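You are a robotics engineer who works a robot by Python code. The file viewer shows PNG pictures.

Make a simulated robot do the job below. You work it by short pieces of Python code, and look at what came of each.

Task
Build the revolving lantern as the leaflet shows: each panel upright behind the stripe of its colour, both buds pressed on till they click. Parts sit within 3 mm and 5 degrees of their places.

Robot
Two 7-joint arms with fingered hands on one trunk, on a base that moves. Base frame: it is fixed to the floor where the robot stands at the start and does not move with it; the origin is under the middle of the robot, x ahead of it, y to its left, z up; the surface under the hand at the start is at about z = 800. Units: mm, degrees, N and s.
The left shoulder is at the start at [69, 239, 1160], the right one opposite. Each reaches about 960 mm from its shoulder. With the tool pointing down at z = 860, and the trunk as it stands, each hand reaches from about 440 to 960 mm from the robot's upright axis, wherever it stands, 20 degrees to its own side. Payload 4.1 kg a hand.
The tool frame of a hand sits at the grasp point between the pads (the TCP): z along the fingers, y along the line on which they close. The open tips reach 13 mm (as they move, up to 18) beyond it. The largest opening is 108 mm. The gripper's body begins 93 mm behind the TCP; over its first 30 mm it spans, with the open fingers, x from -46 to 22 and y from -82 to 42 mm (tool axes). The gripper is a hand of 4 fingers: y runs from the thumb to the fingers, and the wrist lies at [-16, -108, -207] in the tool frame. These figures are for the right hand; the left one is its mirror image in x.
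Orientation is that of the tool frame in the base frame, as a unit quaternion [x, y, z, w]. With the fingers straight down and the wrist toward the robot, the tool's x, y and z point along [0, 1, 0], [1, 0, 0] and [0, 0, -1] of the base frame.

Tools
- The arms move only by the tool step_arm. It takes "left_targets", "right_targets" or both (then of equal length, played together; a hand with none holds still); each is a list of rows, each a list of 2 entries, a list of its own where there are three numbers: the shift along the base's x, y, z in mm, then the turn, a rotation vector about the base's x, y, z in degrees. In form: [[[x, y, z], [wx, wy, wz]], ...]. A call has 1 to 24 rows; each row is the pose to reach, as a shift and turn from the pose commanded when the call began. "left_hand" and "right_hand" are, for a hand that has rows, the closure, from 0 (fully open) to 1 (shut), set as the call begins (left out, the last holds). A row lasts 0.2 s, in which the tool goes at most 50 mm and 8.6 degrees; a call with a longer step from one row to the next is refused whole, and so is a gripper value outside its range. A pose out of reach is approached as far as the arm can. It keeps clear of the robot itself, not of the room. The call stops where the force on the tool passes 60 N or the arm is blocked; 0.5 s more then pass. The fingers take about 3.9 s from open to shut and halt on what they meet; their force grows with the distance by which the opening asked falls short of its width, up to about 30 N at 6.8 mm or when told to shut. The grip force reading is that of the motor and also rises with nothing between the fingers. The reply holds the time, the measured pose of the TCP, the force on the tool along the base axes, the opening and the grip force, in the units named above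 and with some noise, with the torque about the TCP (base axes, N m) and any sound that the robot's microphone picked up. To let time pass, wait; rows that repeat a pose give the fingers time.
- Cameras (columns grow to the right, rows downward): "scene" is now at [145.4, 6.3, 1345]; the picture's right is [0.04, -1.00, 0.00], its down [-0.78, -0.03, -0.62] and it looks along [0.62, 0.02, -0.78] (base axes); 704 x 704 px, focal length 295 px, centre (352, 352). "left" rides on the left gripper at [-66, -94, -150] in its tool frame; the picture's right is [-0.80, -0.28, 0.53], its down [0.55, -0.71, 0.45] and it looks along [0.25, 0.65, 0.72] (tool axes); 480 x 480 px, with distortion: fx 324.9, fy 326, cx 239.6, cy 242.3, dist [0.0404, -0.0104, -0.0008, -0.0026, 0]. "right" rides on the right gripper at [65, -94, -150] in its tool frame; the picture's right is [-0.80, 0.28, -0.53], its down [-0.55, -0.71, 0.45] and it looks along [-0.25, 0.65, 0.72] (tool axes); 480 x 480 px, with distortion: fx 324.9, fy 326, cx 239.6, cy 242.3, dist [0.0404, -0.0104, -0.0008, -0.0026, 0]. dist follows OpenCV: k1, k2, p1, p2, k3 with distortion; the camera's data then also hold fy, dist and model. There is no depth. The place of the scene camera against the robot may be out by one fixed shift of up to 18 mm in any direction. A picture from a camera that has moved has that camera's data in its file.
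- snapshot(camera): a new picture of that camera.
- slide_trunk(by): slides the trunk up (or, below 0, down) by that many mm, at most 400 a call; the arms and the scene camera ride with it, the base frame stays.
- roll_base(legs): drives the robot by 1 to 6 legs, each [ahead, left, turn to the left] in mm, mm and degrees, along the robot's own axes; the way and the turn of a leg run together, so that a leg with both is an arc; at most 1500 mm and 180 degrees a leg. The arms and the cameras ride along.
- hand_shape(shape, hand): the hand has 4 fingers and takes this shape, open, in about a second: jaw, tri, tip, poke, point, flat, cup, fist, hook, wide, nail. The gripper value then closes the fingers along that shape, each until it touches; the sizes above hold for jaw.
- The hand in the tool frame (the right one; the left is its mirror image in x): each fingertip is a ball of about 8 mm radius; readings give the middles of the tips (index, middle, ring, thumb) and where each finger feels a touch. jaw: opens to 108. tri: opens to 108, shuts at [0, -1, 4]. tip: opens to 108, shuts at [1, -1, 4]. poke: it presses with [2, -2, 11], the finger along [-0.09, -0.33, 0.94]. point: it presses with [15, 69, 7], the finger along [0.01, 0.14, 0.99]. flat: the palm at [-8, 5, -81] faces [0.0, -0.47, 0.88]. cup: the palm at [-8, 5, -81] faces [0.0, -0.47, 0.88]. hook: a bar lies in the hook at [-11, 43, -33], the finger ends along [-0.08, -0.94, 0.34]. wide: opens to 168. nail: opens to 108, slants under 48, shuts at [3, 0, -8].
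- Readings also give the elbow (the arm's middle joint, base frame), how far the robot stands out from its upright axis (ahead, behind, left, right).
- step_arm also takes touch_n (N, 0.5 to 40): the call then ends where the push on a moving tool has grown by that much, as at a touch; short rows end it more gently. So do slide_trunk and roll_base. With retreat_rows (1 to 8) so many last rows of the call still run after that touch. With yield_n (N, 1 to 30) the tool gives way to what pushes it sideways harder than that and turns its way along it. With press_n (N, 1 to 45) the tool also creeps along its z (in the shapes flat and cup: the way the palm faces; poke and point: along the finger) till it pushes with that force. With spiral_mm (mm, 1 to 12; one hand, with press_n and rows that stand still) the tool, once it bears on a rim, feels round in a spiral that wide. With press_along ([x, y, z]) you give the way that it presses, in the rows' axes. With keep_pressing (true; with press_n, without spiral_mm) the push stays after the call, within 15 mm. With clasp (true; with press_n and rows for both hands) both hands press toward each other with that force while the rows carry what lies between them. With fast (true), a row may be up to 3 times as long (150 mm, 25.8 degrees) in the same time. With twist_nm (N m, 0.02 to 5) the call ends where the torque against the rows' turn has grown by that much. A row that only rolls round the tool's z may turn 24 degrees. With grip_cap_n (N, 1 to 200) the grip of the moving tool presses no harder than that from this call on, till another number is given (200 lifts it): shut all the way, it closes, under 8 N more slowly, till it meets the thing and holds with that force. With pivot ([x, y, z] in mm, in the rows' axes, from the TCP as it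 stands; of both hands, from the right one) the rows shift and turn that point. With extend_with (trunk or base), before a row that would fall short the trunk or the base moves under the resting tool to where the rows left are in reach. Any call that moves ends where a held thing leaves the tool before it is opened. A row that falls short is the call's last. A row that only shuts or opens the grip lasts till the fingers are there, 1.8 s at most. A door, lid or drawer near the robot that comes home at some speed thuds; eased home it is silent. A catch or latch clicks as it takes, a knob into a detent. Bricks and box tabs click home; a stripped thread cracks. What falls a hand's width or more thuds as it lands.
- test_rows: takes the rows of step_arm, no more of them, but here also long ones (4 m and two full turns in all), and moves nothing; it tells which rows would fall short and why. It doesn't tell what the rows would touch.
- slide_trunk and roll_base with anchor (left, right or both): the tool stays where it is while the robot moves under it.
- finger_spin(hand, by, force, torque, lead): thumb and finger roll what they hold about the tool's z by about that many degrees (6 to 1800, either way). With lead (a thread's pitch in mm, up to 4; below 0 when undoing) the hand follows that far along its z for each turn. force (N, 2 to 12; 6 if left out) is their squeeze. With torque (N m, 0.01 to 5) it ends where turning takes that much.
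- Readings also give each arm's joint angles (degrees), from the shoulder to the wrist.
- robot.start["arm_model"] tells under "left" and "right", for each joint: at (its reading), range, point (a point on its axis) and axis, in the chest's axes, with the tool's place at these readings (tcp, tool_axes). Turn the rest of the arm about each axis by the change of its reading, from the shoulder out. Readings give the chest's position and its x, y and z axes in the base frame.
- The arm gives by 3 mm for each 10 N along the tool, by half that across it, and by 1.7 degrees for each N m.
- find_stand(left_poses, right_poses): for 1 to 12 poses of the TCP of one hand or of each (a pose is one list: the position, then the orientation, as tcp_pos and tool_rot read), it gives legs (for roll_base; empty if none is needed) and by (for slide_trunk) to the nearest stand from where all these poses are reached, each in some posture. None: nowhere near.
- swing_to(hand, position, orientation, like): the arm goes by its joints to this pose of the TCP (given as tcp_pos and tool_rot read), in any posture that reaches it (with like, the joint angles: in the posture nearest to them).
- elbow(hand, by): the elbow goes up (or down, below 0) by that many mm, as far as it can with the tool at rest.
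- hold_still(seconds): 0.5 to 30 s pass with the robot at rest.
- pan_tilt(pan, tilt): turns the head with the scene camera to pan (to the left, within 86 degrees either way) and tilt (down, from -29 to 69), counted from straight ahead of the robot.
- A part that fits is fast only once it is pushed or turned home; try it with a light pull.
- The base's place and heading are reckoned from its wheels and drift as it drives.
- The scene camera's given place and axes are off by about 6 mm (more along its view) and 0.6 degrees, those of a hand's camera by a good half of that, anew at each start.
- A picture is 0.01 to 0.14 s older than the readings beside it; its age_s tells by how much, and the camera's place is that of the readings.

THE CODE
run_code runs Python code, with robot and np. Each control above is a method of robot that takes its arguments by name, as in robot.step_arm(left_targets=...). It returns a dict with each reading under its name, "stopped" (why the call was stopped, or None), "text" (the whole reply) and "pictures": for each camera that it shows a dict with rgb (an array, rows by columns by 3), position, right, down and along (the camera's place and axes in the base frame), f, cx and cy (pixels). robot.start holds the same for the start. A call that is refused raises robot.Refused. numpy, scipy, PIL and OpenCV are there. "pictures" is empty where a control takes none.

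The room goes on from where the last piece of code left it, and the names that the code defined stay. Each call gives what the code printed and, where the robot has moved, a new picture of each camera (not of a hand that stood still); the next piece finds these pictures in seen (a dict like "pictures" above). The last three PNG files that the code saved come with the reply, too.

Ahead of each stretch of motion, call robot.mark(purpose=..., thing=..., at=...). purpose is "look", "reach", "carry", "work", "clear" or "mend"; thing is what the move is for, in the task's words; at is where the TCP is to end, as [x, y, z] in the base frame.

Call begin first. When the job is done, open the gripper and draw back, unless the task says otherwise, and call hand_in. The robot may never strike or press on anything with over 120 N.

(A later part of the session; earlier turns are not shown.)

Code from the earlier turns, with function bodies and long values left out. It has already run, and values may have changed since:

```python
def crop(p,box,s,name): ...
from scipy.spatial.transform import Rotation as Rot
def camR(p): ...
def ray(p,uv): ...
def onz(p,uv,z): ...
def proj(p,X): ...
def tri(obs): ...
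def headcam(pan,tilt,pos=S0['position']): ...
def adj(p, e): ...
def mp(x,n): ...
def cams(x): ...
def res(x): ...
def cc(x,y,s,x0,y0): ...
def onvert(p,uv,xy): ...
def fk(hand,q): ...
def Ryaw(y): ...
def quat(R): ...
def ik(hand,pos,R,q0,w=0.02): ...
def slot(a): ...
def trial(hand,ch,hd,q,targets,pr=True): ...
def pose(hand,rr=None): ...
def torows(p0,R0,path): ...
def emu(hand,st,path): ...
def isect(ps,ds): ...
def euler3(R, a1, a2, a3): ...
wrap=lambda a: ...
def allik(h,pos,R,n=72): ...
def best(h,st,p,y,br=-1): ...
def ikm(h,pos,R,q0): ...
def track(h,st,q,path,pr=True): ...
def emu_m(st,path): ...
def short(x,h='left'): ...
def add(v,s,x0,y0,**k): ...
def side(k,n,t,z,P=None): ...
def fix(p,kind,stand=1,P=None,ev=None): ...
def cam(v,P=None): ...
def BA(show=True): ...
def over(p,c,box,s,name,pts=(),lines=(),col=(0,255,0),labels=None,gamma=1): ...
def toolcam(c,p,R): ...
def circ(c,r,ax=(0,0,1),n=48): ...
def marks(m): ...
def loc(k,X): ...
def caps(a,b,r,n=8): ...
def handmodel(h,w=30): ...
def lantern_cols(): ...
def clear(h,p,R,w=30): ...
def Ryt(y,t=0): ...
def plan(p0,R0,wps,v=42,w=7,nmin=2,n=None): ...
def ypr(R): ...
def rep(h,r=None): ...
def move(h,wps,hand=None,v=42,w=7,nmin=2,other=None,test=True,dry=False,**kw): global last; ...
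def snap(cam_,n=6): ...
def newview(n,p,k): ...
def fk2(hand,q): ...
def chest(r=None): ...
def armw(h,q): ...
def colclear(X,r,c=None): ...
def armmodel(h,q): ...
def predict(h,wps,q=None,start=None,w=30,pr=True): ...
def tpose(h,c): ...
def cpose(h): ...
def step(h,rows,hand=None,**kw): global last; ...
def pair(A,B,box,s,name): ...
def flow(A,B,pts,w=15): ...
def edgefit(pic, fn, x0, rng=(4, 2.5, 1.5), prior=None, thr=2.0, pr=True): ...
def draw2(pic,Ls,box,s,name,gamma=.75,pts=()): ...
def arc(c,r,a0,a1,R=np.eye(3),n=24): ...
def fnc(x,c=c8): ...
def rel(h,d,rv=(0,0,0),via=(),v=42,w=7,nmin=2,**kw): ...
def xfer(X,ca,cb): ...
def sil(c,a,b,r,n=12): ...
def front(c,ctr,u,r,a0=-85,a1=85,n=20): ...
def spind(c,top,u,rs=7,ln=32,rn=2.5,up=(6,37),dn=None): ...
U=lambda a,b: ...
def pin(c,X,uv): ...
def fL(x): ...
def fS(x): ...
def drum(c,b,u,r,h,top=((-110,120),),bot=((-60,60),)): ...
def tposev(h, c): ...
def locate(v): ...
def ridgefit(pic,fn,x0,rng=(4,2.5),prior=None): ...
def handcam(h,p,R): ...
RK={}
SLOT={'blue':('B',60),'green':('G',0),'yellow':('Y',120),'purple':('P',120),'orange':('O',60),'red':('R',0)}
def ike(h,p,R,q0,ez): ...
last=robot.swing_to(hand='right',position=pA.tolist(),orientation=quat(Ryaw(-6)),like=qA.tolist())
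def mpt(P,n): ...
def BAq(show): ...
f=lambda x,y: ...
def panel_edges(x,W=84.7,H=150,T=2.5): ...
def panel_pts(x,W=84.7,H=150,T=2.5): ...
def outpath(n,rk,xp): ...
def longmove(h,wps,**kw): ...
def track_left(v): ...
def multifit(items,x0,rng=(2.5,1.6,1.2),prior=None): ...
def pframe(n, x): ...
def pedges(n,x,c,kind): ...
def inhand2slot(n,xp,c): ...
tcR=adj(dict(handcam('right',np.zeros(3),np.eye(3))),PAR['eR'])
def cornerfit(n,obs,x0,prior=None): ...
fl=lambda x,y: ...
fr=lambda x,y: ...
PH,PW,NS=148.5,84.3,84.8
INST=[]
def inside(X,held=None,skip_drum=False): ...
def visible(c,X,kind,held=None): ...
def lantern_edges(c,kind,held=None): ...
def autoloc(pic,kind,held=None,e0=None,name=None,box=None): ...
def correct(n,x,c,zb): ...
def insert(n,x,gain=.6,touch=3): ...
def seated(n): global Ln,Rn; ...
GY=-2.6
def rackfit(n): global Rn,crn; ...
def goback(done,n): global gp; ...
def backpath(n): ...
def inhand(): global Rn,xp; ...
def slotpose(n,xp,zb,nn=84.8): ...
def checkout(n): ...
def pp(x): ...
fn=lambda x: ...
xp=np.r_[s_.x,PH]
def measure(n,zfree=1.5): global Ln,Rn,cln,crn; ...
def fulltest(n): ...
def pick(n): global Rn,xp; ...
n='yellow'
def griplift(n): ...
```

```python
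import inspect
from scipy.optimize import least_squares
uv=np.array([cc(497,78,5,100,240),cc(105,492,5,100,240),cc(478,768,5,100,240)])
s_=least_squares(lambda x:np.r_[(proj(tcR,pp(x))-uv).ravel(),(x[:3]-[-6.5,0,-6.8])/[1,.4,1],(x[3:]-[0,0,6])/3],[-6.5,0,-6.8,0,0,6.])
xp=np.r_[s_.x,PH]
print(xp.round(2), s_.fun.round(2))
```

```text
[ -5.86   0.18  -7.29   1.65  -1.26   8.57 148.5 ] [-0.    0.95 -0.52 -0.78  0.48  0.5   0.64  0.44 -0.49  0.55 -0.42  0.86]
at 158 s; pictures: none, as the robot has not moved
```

```python
Rn=snap('right')
fn=lambda x:[proj(tcR,e) for e in panel_edges(x,W=PW,H=PH,T=2.4)[:5]]
draw2(Rn,fn(xp[:6]),(100,240,300,400),5,'a.png',gamma=.6)
print(SLOT, RK, INST)
checkout('yellow')
for p,R in outpath('yellow',RK['yellow'],xp): print(p.round(),np.round(ypr(R),1))
print(last['text'])
```

```text
{'blue': ('B', 60), 'green': ('G', 0), 'yellow': ('Y', 120), 'purple': ('P', 120), 'orange': ('O', 60), 'red': ('R', 0)} {'orange': array([ 389.26, -433.07,  963.54]), 'purple': array([ 425.25, -437.91,  963.54]), 'green': array([ 460.63, -441.28,  963.54]), 'red': array([ 496.18, -444.77,  963.54]), 'yellow': array([ 531.87, -448.36,  963.54]), 'blue': array([ 567.43, -452.62,  963.54])} ['B', 'G']
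  pred [ 643. -385. 1158.] [ 22. 121. -87.  92.  34.  21.  78.] elbow [ 299. -287. 1574.] arm 715 hand 850 leaflet 248
  pred [ 712. -150. 1175.] [-13. 114. -27.  94. -22.  23. 119.] elbow [ 342. -285. 1541.] arm 711 hand 655 leaflet 235
  pred [ 722.  150. 1178.] [ 42.  72. -37.  92. -81.  61. 149.] elbow [ 485. -207. 1351.] arm 534 hand 394 leaflet 215
  pred [ 662.  366. 1182.] [ 60.  46. -47.  83. -84.  71. 138.] elbow [ 569.  -35. 1318.] arm 430 hand 227 leaflet 175
  pred [ 578.  502. 1167.] [ 66.  28. -53.  73. -83.  73. 130.] elbow [ 573.   96. 1303.] arm 350 hand 161 leaflet 160
  pred [ 578.  502. 1125.] [ 63.  27. -54.  72. -85.  71. 127.] elbow [ 565.   95. 1281.] arm 311 hand 120 leaflet 139
  pred [578. 502. 965.] [ 53.  20. -57.  58. -87.  62. 111.] elbow [ 524.  108. 1206.] arm 169 hand 6 leaflet 37
every row is in reach
right fingertips at the last pose, as now bent (base frame): [[567.0, 505.0, 960.0], [584.0, 513.0, 961.0], [600.0, 519.0, 964.0], [581.0, 495.0, 962.0]]
[ 643. -385. 1158.] [7.1 0.  0. ]
[ 712 -150 1175] [33.9  0.   0. ]
[ 722  150 1178] [70.4  0.   0. ]
[ 662.  366. 1182.] [100.9   0.    0. ]
[ 578.  502. 1167.] [119.1  -1.7   1.1]
[ 578.  502. 1125.] [119.1  -1.7   1.1]
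time_s: 158.0
left_tcp_pos: [574.7, 820.4, 1059.6]
left_tool_rot: [0.966, 0.257, -0.002, 0.0]
left_contact_force: [-0.1, -0.1, -0.9]
left_ft_torque: [0.0, -0.04, -0.03]
left_gripper_width: 47.3
left_finger_force: 0.1
left_shape: tri
left_fingertips: [[-8.7, 32.1, 4.3], [9.7, 32.1, 5.1], [27.5, -7.8, -60.2], [3.0, -32.9, 3.5]]
left_joint angles: [65.2, 60.0, -72.3, 67.6, 125.8, -61.9, -73.3]
left_elbow: [219.3, 839.5, 1379.7]
right_tcp_pos: [534.0, -443.6, 1119.2]
right_tool_rot: [0.723, 0.691, -0.001, -0.002]
right_contact_force: [-0.1, -0.1, -0.3]
right_ft_torque: [-0.02, 0.0, 0.0]
right_gripper_width: 0.0
right_finger_force: 14.6
right_shape: jaw
right_fingertips: [[7.8, 8.0, 5.5], [-10.2, 7.0, 3.6], [-27.5, 4.0, 0.1], [0.6, -8.1, 3.5]]
right_touch: [[9.1, 3.6, 3.5], [-8.5, 0.7, 4.1], [-26.9, -1.8, 0.1], [0.0, -2.3, 3.5]]
right_joint angles: [37.3, 124.4, -113.4, 100.1, 64.9, 20.7, 47.3]
right_elbow: [260.3, -291.2, 1582.5]
right joints allow a turn about the tool's z of: [0.0, -320.0]
trunk travel left (down, up): [-916.0, 24.0]
robot x, y, heading: [41.4, 244.0, 20.0]
stands out: [749.0, 289.0, 566.0, 874.0]
chest position: [47.6, 247.1, 1408.8]
chest axes: [[0.9396, 0.3421, -0.0028], [-0.3421, 0.9397, 0.001], [0.003, 0.0, 1.0]]
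head pan, tilt: [-37.1, 44.9]
at 158 s; pictures: scene, a.png
```

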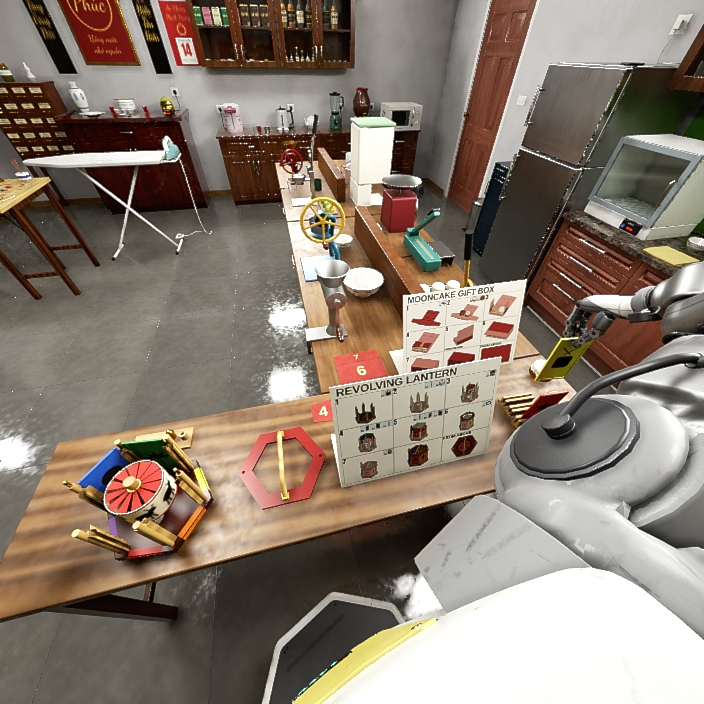

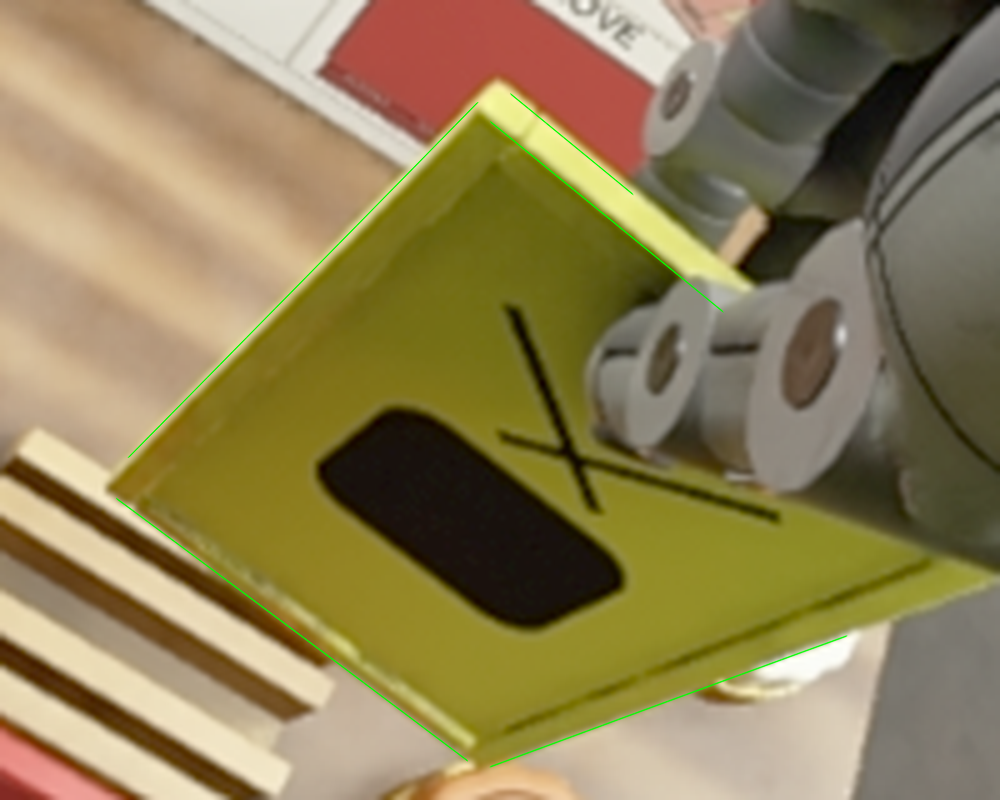

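```python
longmove('right',outpath('yellow',RK['yellow'],xp))
print(last['right_joint angles'],last['right_elbow'])
x,xh=measure('yellow')
```

```text
v 51
right t 164.1 stop None [ 577.4  501.2 1125.2] ypr [118.83  -1.87   1.29] F [0.3, 0.0, 0.1] T [-0.03, -0.02, 0.02] w 0.0 gf 15.0 q [ 65.  29. -58.  74. -80.  67. 128.] tips [[7.7, 9.4, 4.2], [-10.2, 7.0, 3.6], [-27.6, 3.3, -0.1], [0.6, -8.1, 3.5]]
   > right_touch: [[8.7, 5.0, 3.8], [-8.8, 1.7, 4.3], [-26.9, -1.5, -0.5], [0.1, -3.4, 3.4]]
   > right joints allow a turn about the tool's z of: [30.0, -310.0]
[64.9, 29.3, -58.5, 73.9, -80.4, 67.0, 127.7] [569.1, 87.8, 1296.6]
fit [-0.13  0.83  2.13  0.07  0.09 -0.05] +- [0.23 0.26 0.19 0.04 0.03 0.03] [(164, 180, 0.11)]
fit [ 0.37 -0.85  1.06 -0.06  0.09 -0.01] +- [0.21 0.22 0.16 0.03 0.03 0.02] [(225, 242, 0.11)]
guess [ 84.26  -0.32 981.08  -0.17   0.33   0.31 148.5   84.3 ]
slide -1.5
fit [ 85.13   1.05 982.4   -0.1   -0.32   1.59 148.52  84.21] +- [0.07 0.08 0.09 0.06 0.05 0.12 0.1  0.08] [(71, 74, 0.1), (46, 66, 0.08)]
in hand [ -5.44  -0.39  -8.64   1.75  -1.92   9.84 148.52]
at 164 s; pictures: scene, right, a.png, b.png
```

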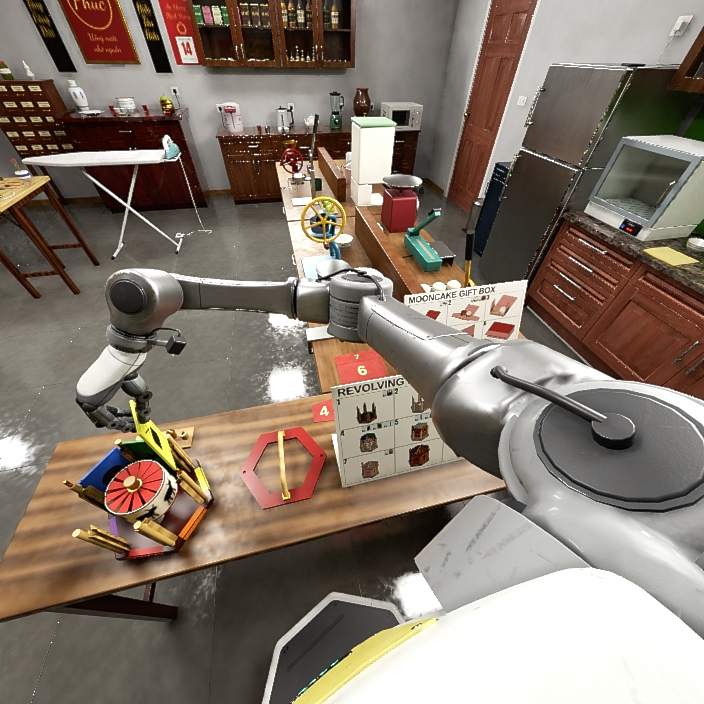

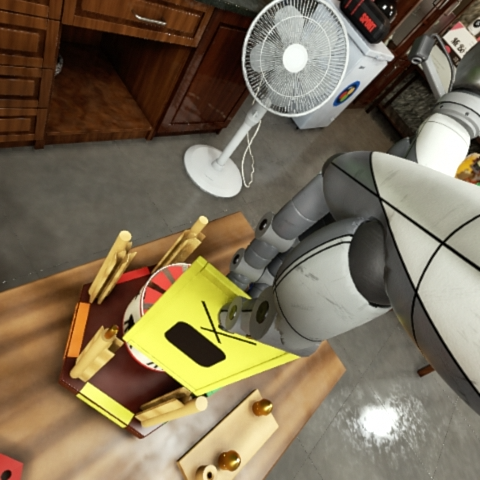

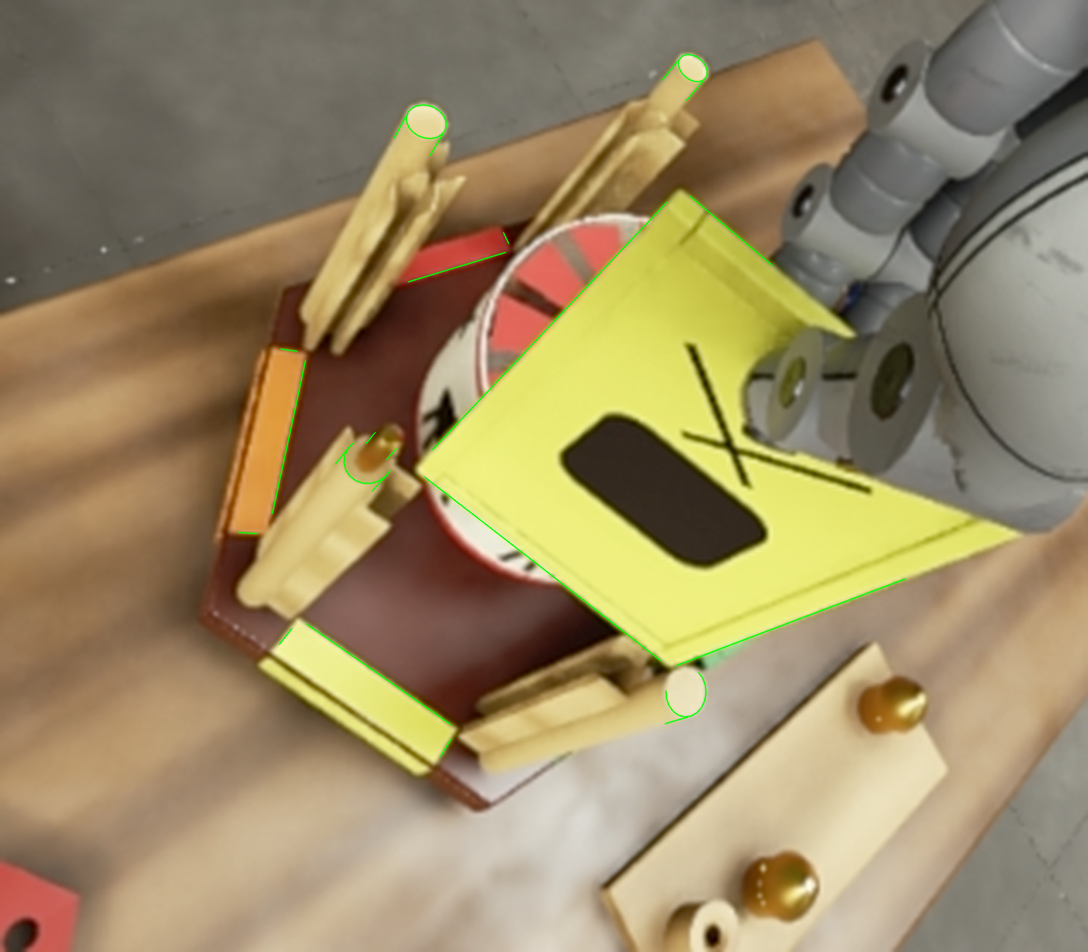

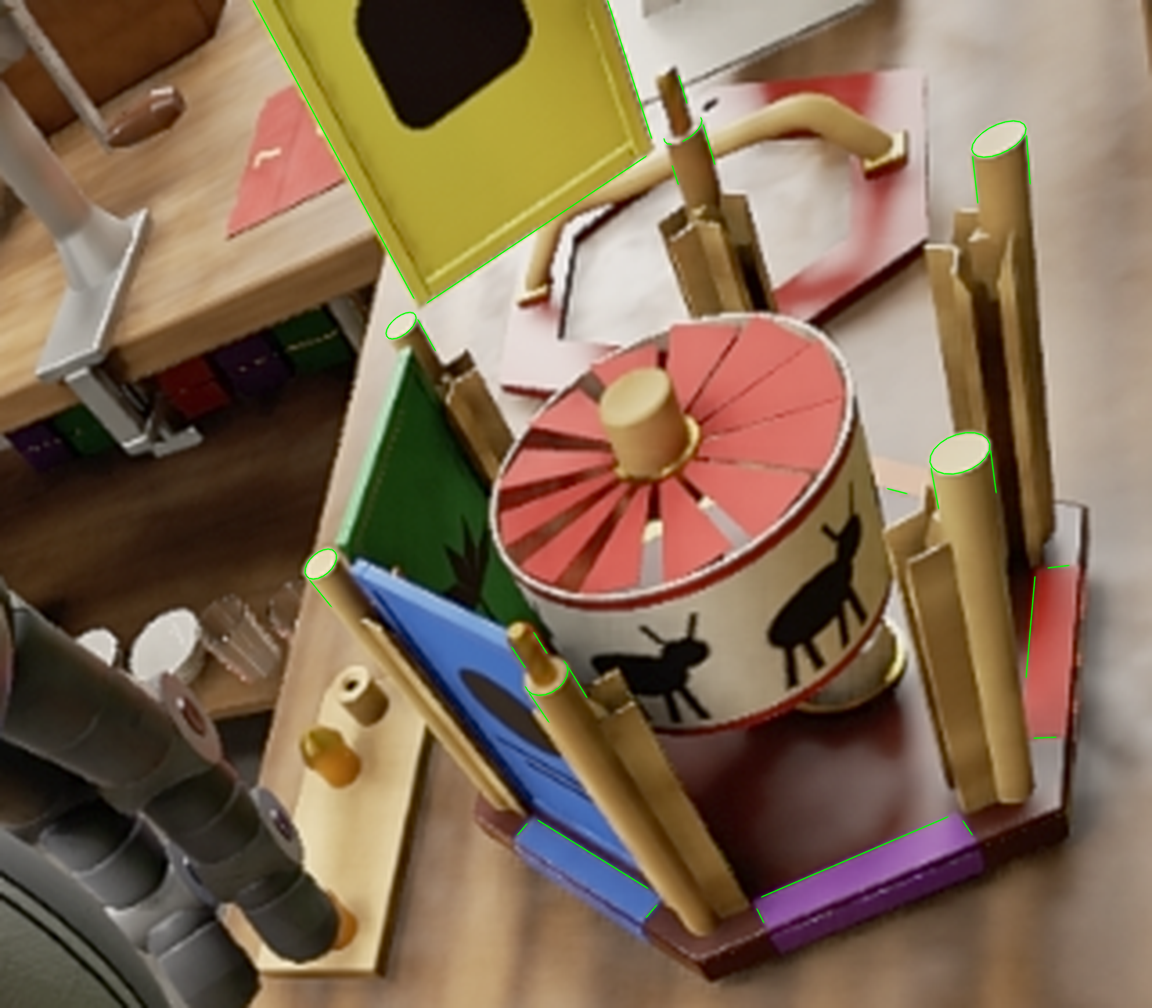

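```python
insert('yellow',x); seated('yellow')
```

```text
[-0.67  0.14  0.02] [-0.12  0.16  0.96] [-0.38  0.28  0.03]
  pred [577. 501. 970.] [ 55.  22. -62.  60. -83.  59. 113.] elbow [ 536.  103. 1219.] arm 173 hand 9 leaflet 48
right t 172.1 stop stopped in row 24 (right hand): the force on the tool changed by as much as was asked; the commanded pose now lies on the row's line, as far along as the tool got [578.5 501.9 967.3] ypr [119.77  -1.94   1.5 ] F [-0.7, 0.1, 0.5] T [-0.01, -0.02, 0.02] w 0.7 gf 14.7 q [ 55.  22. -63.  60. -82.  60. 112.] tips [[9.1, 8.3, 3.5], [-10.2, 7.0, 3.6], [-28.2, 3.0, -1.0], [0.5, -9.0, 3.3]]
   > right_touch: [[10.1, 3.2, 3.8], [-8.1, 0.8, 4.1], [-27.5, -1.7, -0.1], [0.7, -3.6, 3.2]]
   > right joints allow a turn about the tool's z of: [40.0, -60.0]
   > stopped in row 24 (right hand): the force on the tool changed by as much as was asked; the commanded pose now lies on the row's line, as far along as the tool got
went 157.9000000000001 of 155.27378458914097
fit [0.12 1.16 1.71 0.06 0.09 0.04] +- [0.13 0.15 0.12 0.03 0.03 0.02] [(156, 160, 0.2)]
fit [ 0.55 -0.88  1.01 -0.07  0.08 -0.01] +- [0.22 0.23 0.17 0.03 0.03 0.02] [(232, 247, 0.12)]
at 172 s; pictures: scene, right, a.png, b.png
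```

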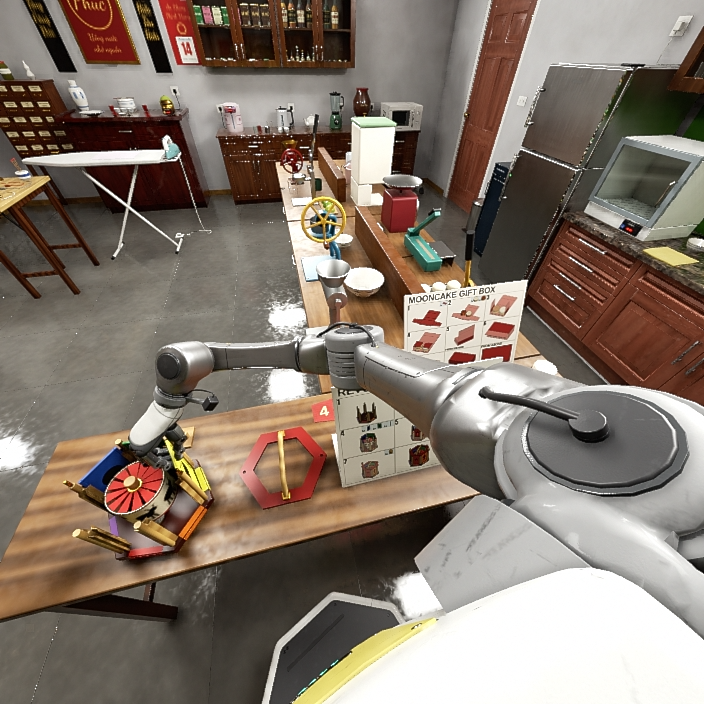

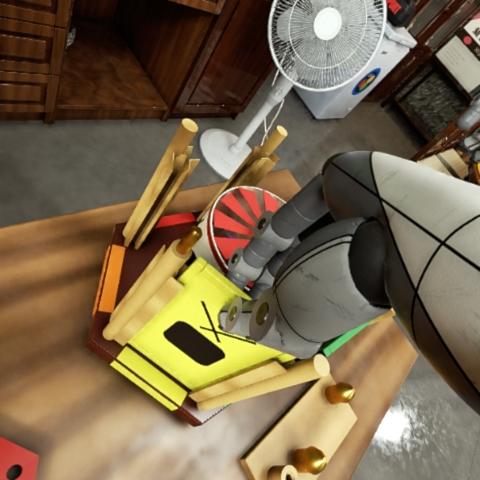

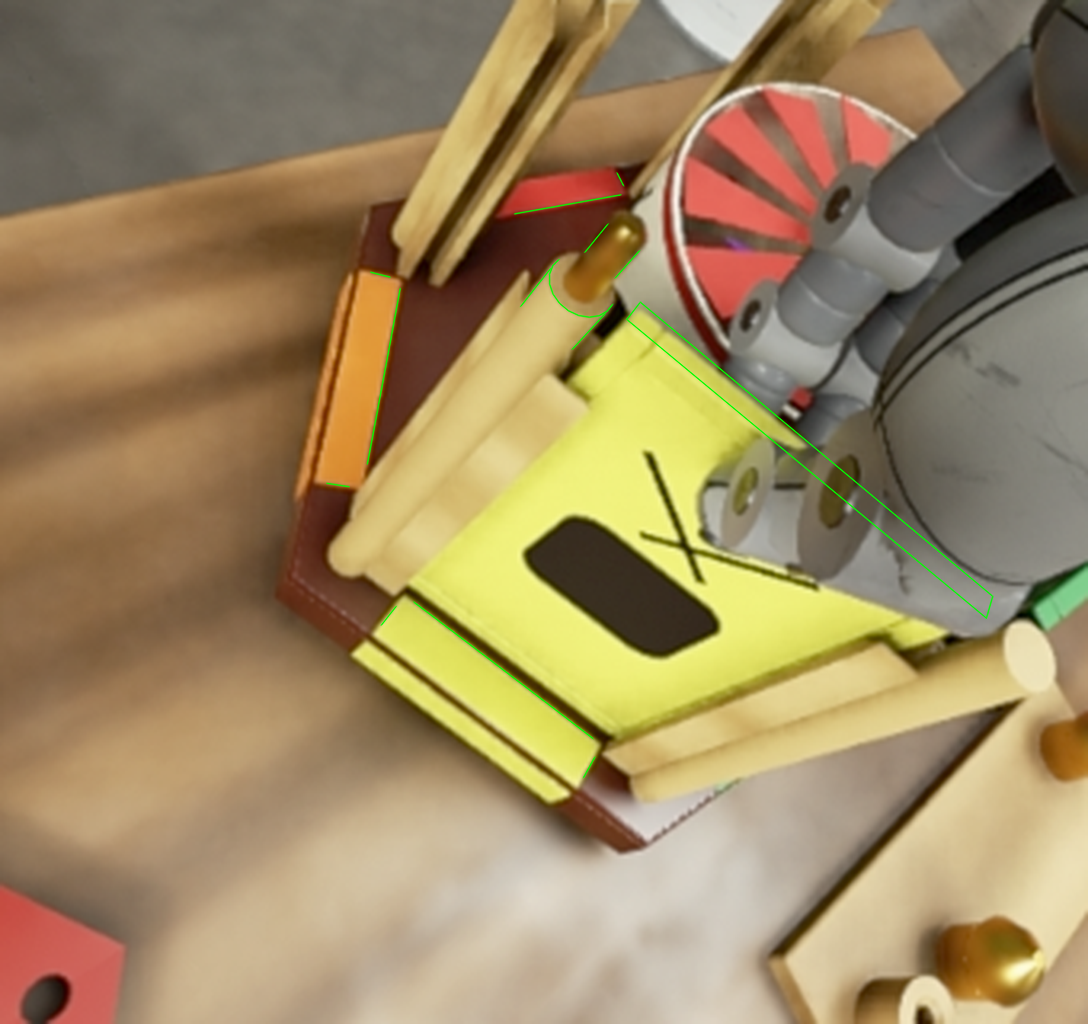

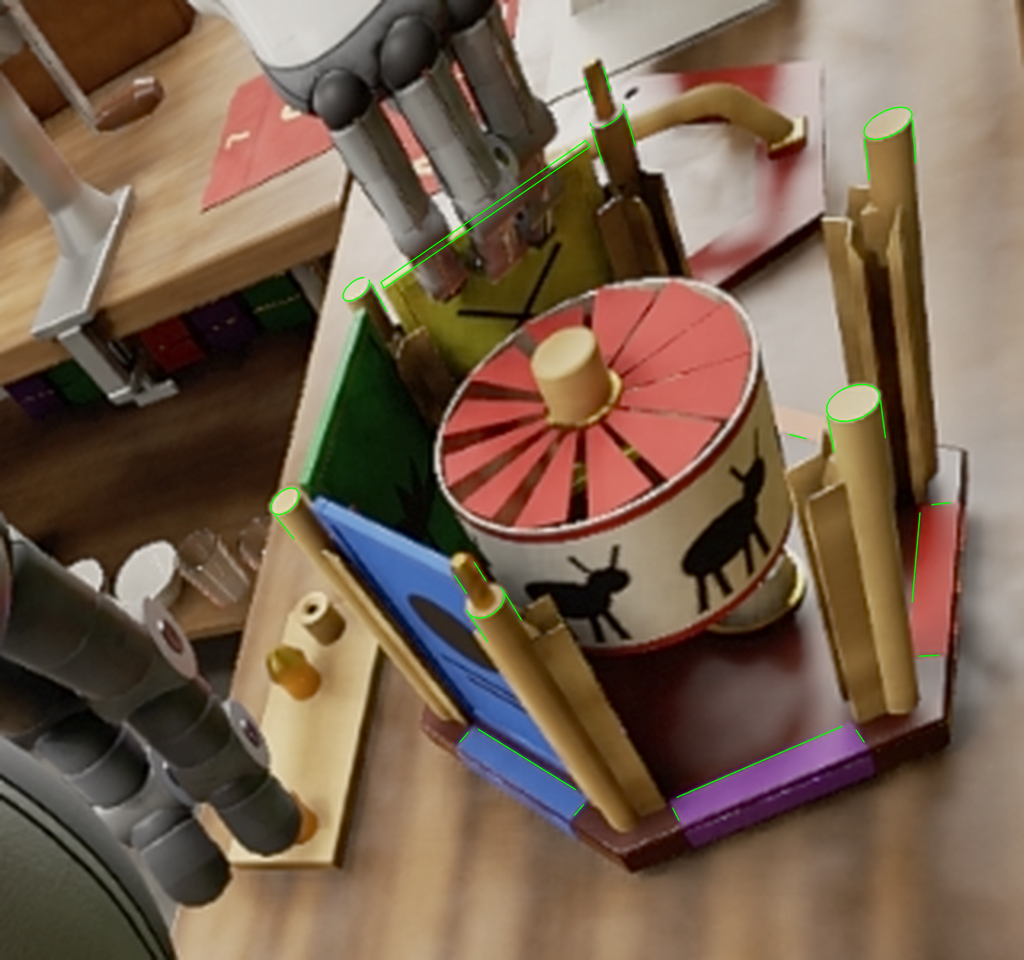

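```python
P_=backpath('purple'); predict('right',P_,w=14); print(robot.test_rows(right_targets=torows(*pose('right'),P_))['text'])
```

```text
  pred [ 578.  502. 1039.] [ 59.  25. -61.  67. -81.  63. 119.] elbow [ 556.   96. 1254.] arm 182 hand 18 leaflet 58
  pred [ 619.  432. 1120.] [ 62.  39. -58.  79. -81.  65. 129.] elbow [ 576.   22. 1304.] arm 248 hand 50 leaflet 103
  pred [ 715.  230. 1155.] [ 51.  66. -50.  90. -82.  56. 149.] elbow [ 525. -157. 1353.] arm 351 hand 140 leaflet 162
  pred [ 700. -130. 1160.] [  0. 112. -40.  98. -25.  21. 119.] elbow [ 343. -287. 1534.] arm 477 hand 329 leaflet 213
  pred [ 523. -395. 1125.] [  59.  131. -127.  106.   45.   14.   54.] elbow [ 211. -296. 1577.] arm 708 hand 636 leaflet 216
  pred [ 425. -434. 1034.] [  88.  138. -159.  101.   55.   13.   34.] elbow [ 150. -311. 1509.] arm 723 hand 850 leaflet 258
  pred [ 425. -434.  994.] [ 100.  139. -169.   97.   57.   12.   30.] elbow [ 150. -317. 1472.] arm 721 hand 859 leaflet 257
every row is in reach
right fingertips at the last pose, as now bent (base frame): [[433.0, -425.0, 990.0], [431.0, -444.0, 990.0], [427.0, -462.0, 994.0], [416.0, -432.0, 991.0]]
at 172 s; pictures: scene
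```

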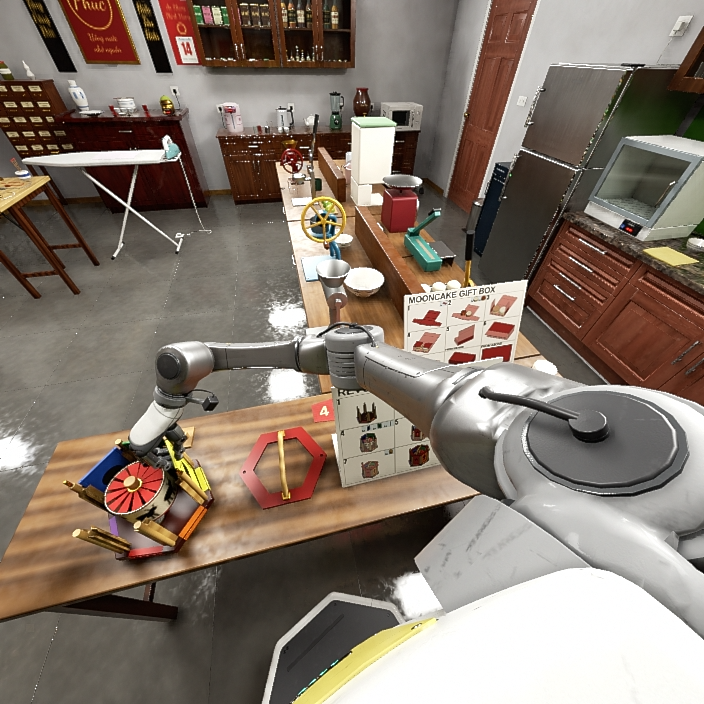

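```python
print([j['range'] for j in robot.start['arm_model']['right']['joints']] if 'joints' in robot.start['arm_model']['right'] else robot.start['arm_model']['right'])
def roundtest(n):
    xp_=np.array([-5.3,0,-7,0.5,0,7,PH]); g=RK[n]+Ryaw(GY)@[4,.3,7.3]
    P_=backpath(n)+[(g,Ryaw(GY)),(g+[0,0,162],Ryaw(GY))]+outpath(n,RK[n],xp_)
    # outpath starts from the present yaw: redo with the rack's yaw
    s_,Rt=slotpose(n,xp_,984); y=ypr(Rt)[0]; f=lambda a:Ryaw(GY+(y-GY)*a)
    for i,a in zip(range(9,13),(.08,.3,.6,.85)): P_[i]=(P_[i][0],f(a))
    P_=P_+[(P_[-1][0]-[0,0,160],P_[-1][1])]
    print(robot.test_rows(right_targets=torows(*pose('right'),P_))['text'])
roundtest('purple')
```

```text
{'at': [97.24, 28.18, -62.11, 76.15, -117.36, 89.35, -114.55], 'range': [[-66.0, 170.0], [-23.0, 147.0], [-147.0, 147.0], [2.0, 144.0], [-164.0, 164.0], [-115.0, 115.0], [-172.0, 172.0]], 'point': [[65.9, -168.2, 0.2], [87.4, -234.6, 23.5], [199.1, -251.3, 43.9], [463.4, -259.8, 98.1], [528.0, -175.6, 128.0], [556.6, 55.6, 147.3], [590.0, 55.7, 103.6]], 'axis': [[-0.001, -0.956, 0.2935], [0.1293, -0.2911, -0.9479], [0.9732, -0.146, 0.1776], [-0.2032, -0.1849, 0.9615], [0.3373, 0.9087, 0.246], [-0.723, 0.4175, -0.5505], [0.6067, 0.0025, -0.7949]], 'slides': [False, False, False, False, False, False, False], 'tcp': [666.1, 72.4, -58.9], 'tool_axes': [[0.0001, 1.0, 0.0033], [1.0, -0.0001, 0.0061], [0.0061, 0.0033, -1.0]]}
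every row is in reach
right fingertips at the last pose, as now bent (base frame): [[507.0, 664.0, 962.0], [524.0, 672.0, 962.0], [542.0, 677.0, 966.0], [522.0, 653.0, 963.0]]
at 172 s; pictures: scene
```

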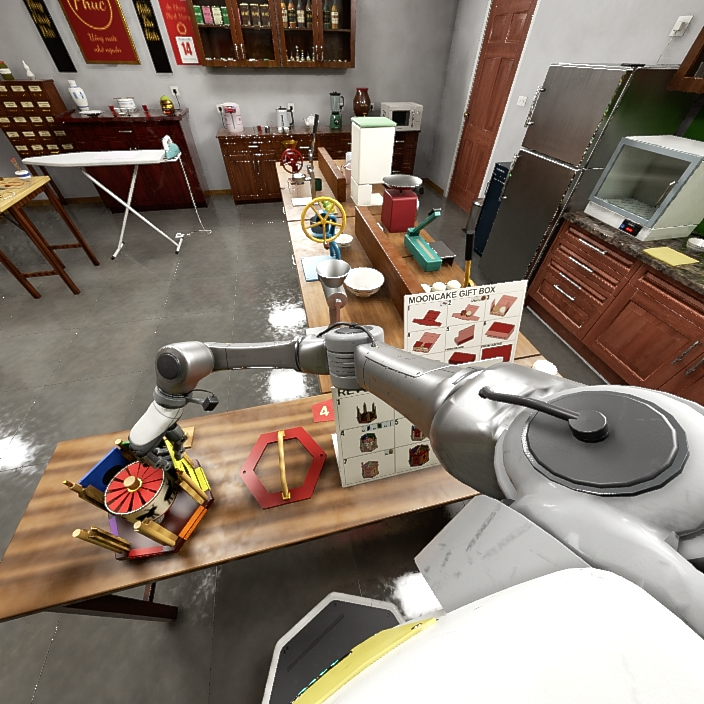

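```python
goback('yellow','purple'); fulltest('purple')
```

```text
pred [ 578.  502. 1039.] [ 59.  25. -61.  67. -81.  63. 119.] elbow [ 556.   96. 1254.] arm 182 hand 18 leaflet 58
  pred [ 619.  432. 1120.] [ 62.  39. -58.  79. -81.  65. 129.] elbow [ 576.   22. 1304.] arm 248 hand 50 leaflet 103
  pred [ 715.  230. 1155.] [ 51.  66. -50.  90. -82.  56. 149.] elbow [ 525. -157. 1353.] arm 351 hand 140 leaflet 162
  pred [ 700. -130. 1160.] [  0. 112. -40.  98. -25.  21. 119.] elbow [ 343. -287. 1534.] arm 477 hand 329 leaflet 213
  pred [ 523. -395. 1125.] [  59.  131. -127.  106.   45.   14.   54.] elbow [ 211. -296. 1577.] arm 708 hand 636 leaflet 216
  pred [ 425. -434. 1034.] [  88.  138. -159.  101.   55.   13.   34.] elbow [ 150. -311. 1509.] arm 723 hand 850 leaflet 258
  pred [ 425. -434.  994.] [ 100.  139. -169.   97.   57.   12.   30.] elbow [ 150. -317. 1472.] arm 721 hand 859 leaflet 257
right t 173.8 stop None [577.4 502.6 968.8] ypr [119.77  -1.94   1.5 ] F [-0.2, 0.1, -0.2] T [0.0, -0.01, 0.05] w 13.9 gf 0.1 q [ 55.  22. -63.  60. -82.  60. 112.] tips [[9.0, 15.4, 3.9], [-9.9, 14.5, 4.2], [-28.0, 15.0, 0.5], [0.3, -15.8, 3.1]]
   > left_mean force: [-0.03, 0.02, -0.06]
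   > right_mean force: [-0.31, 0.03, 0.28]
   > right joints allow a turn about the tool's z of: [40.0, -60.0]
v 61
right t 179.0 stop None [ 424.3 -436.1  994.6] ypr [-2.11  0.08 -0.08] F [-0.4, -0.4, 0.3] T [-0.02, -0.03, -0.01] w 13.9 gf 0.0 q [  52.  111. -148.  102.   97.   41.   14.] tips [[9.0, 15.4, 3.9], [-9.9, 14.5, 4.2], [-28.0, 15.0, 0.5], [0.3, -15.8, 3.1]]
   > right joints allow a turn about the tool's z of: [30.0, -300.0]
[309.6, -303.2, 1517.0]
fit [ 425.92 -436.03    0.22] +- [0.11 0.07 0.24] [(41, 46, 0.09)]
moved by [0.67 1.88]
  pred [ 426. -432.  956.] [  48.  101. -150.   99.  105.   48.   12.] elbow [ 357. -300. 1473.] arm 690 hand 851 leaflet 239
  pred [ 426. -432. 1118.] [  46.  134. -128.  111.   71.   23.   31.] elbow [ 199. -285. 1606.] arm 695 hand 854 leaflet 243
  pred [ 616. -385. 1158.] [ 24. 123. -91.  97.  42.  20.  68.] elbow [ 287. -285. 1588.] arm 718 hand 851 leaflet 253
  pred [ 712. -150. 1175.] [-22. 118. -23.  98.  -5.  19. 106.] elbow [ 351. -271. 1565.] arm 713 hand 655 leaflet 235
  pred [ 722.  150. 1178.] [-66. 144.  31.  98.   7.  20.  92.] elbow [ 481. -129. 1579.] arm 561 hand 394 leaflet 249
  pred [ 632.  446. 1182.] [-68. 177.  45.  86.  11.  27.  92.] elbow [ 525.   88. 1567.] arm 386 hand 191 leaflet 260
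  pred [ 520.  661. 1168.] [-69. 209.  46.  55.  17.  42.  94.] elbow [ 462.  279. 1499.] arm 333 hand 159 leaflet 318
  pred [ 520.  661. 1126.] [-74. 211.  46.  53.  17.  40.  92.] elbow [ 465.  283. 1469.] arm 296 hand 118 leaflet 355
  pred [520. 661. 966.] [-99. 224.  33.  22.  22.  46.  86.] elbow [ 421.  301. 1303.] arm 147 hand 6 leaflet 248
right hand would fall short: row 6, 7, 8, 9 (row 6: joint 1, 2 at its end (1 is at the shoulder); short by 272.0 mm and 26.0 degrees; another posture of the arm reaches the last pose; with extend_with the robot looks for a place from which the rows are in reach)
right fingertips at the last pose, as now bent (base frame): [[507.0, 673.0, 960.0], [525.0, 680.0, 960.0], [540.0, 689.0, 964.0], [529.0, 649.0, 961.0]]
at 179 s; pictures: scene, right, a.png
```

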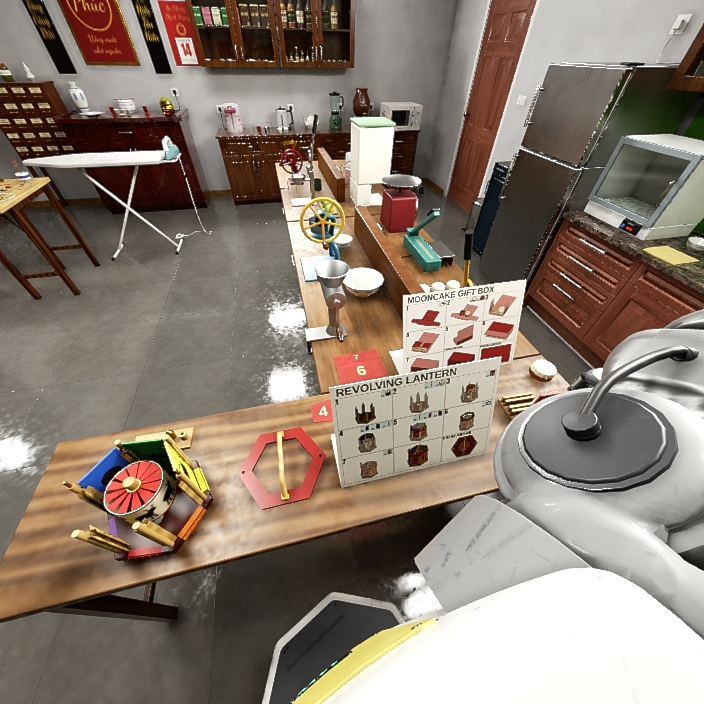

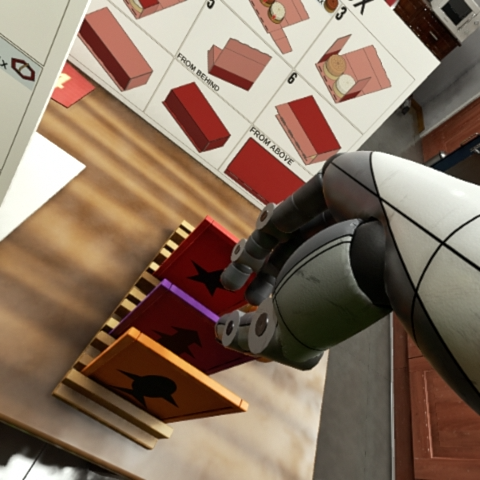

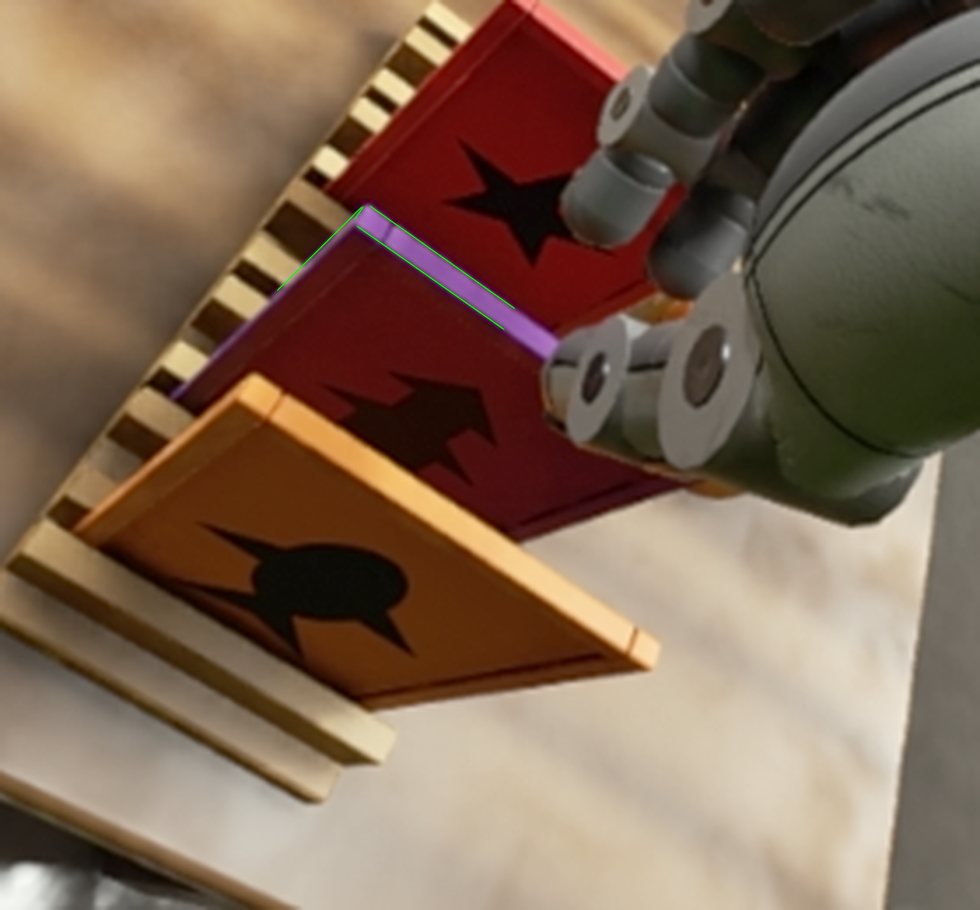

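```python
def outpath(n,rk,xp,sch=(.08,.3,.6,.85),xs=(680,712,722),zs=(1158,1175,1178)):
    s_,Rt=slotpose(n,xp,984); y=ypr(Rt)[0]; y0=ypr(pose('right')[1])[0]; f=lambda a:Ryaw(y0+(y-y0)*a)
    return [(np.array([(rk[0]+3*xs[0])/4,-385,zs[0]]),f(sch[0])),(np.array([xs[1],-150,zs[1]]),f(sch[1])),(np.array([xs[2],150,zs[2]]),f(sch[2])),(np.array([(s_[0]+745)/2,(s_[1]+230)/2,1182]),f(sch[3])),(s_+[0,0,42],Rt),(s_,Rt)]
def tryout(n,pre=True,xp_=None,**kw):
    xp_=np.array([-5.3,0,-7,.5,0,7,PH]) if xp_ is None else xp_; g=gp+Ryaw(GY)@[4,.3,7.3]
    P_=([(g,Ryaw(GY)),(g+[0,0,162],Ryaw(GY))] if pre else [])+outpath(n,RK[n],xp_,**kw); P_=P_+[(P_[-1][0]-[0,0,160],P_[-1][1])]
    q=predict('right',P_,w=10,pr=False)
    t=robot.test_rows(right_targets=torows(*pose('right'),P_))['text']; print(kw,q.round(),t.split('\n')[0][:110])
for sch in [(.08,.3,.6,.85),(.15,.4,.7,.9),(.25,.5,.75,.9),(0,.15,.5,.85),(0,.05,.4,.8),(.4,.7,.9,1)]:
    tryout('purple',sch=sch)
```

```text
{'sch': (0.08, 0.3, 0.6, 0.85)} [-101.  225.   31.   18.   23.   49.   85.] right hand would fall short: row 6, 7, 8, 9 (row 6: joint 1, 2 at its end (1 is at the shoulder); short by 274
{'sch': (0.15, 0.4, 0.7, 0.9)} [ 66.  -2. -70.  32. -77.  52. 111.] every row is in reach
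{'sch': (0.25, 0.5, 0.75, 0.9)} [ 68.  -1. -79.  33. -67.  49. 110.] every row is in reach
{'sch': (0, 0.15, 0.5, 0.85)} [ 64.   0. -68.  60.  82. -53. -37.] every row is in reach
{'sch': (0, 0.05, 0.4, 0.8)} [ 72.   3. -81.  60.  96. -44. -37.] every row is in reach
{'sch': (0.4, 0.7, 0.9, 1)} [ 71.  -0. -89.  34. -56.  46. 109.] every row is in reach
at 179 s; pictures: scene
```

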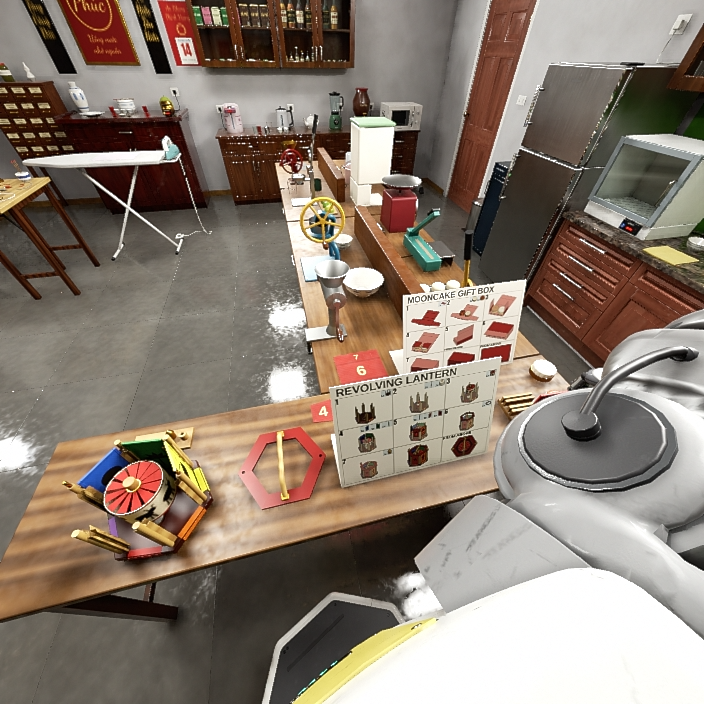

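```python
pick('purple')
```

```text
[  2.12   3.29 -38.45] [ 0.04 -0.06 -0.35]
right t 181.9 stop None [ 428.4 -431.4  955.6] ypr [-2.43  0.24 -0.09] F [-0.9, 0.2, 0.0] T [-0.02, -0.02, 0.0] w 13.9 gf 0.0 q [  36.  103. -136.   99.  104.   45.   12.] tips [[9.0, 15.4, 3.9], [-9.9, 14.5, 4.2], [-28.0, 15.0, 0.5], [0.3, -15.8, 3.1]]
   > right joints allow a turn about the tool's z of: [40.0, -290.0]
fit [ 427.09 -436.31    0.2 ] +- [0.1  0.06 0.21] [(42, 46, 0.06)]
moved by [1.84 1.6 ]
top edge in tool [-6.97 -1.96 -9.45]
right t 183.4 stop None [ 428.3 -431.4  955.6] ypr [-2.43  0.24 -0.09] F [0.6, 0.4, -0.9] T [-0.05, -0.03, 0.02] w 1.3 gf 15.4 q [  36.  103. -136.   99.  104.   45.   12.] tips [[8.7, 7.1, 4.5], [-9.1, 7.6, 4.4], [-27.3, 5.6, 0.5], [0.8, -8.1, 3.2]]
   > left_mean force: [-0.15, 0.08, 0.2]
   > right_mean force: [-0.07, -0.15, 0.06]
   > right_touch: [[8.8, 1.8, 3.8], [-8.4, 0.5, 3.2], [-26.8, 0.1, 1.4], [0.9, -3.1, 3.8]]
   > right joints allow a turn about the tool's z of: [40.0, -290.0]
right t 185.9 stop None [ 428.6 -430.2 1118. ] ypr [-2.43  0.24 -0.25] F [-0.2, 0.1, 0.4] T [0.01, 0.01, 0.0] w 0.0 gf 15.0 q [  24.  130. -115.  112.   82.   32.   26.] tips [[9.0, 8.6, 4.3], [-10.0, 5.2, 4.0], [-28.1, 4.4, -0.4], [0.8, -8.1, 3.2]]
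   > right_touch: [[9.8, 3.3, 3.3], [-9.4, 0.2, 2.4], [-26.8, -1.5, -0.5], [-0.3, -3.3, 3.2]]
   > right joints allow a turn about the tool's z of: [10.0, -360.0]
fit [-7.17 -1.74 -6.48  2.55 -0.46  4.59] +- [0.14 0.21 0.41 0.06 0.08 0.18] [(69, 90, 0.09)]
at 186 s; pictures: scene, right, a.png, b.png
```

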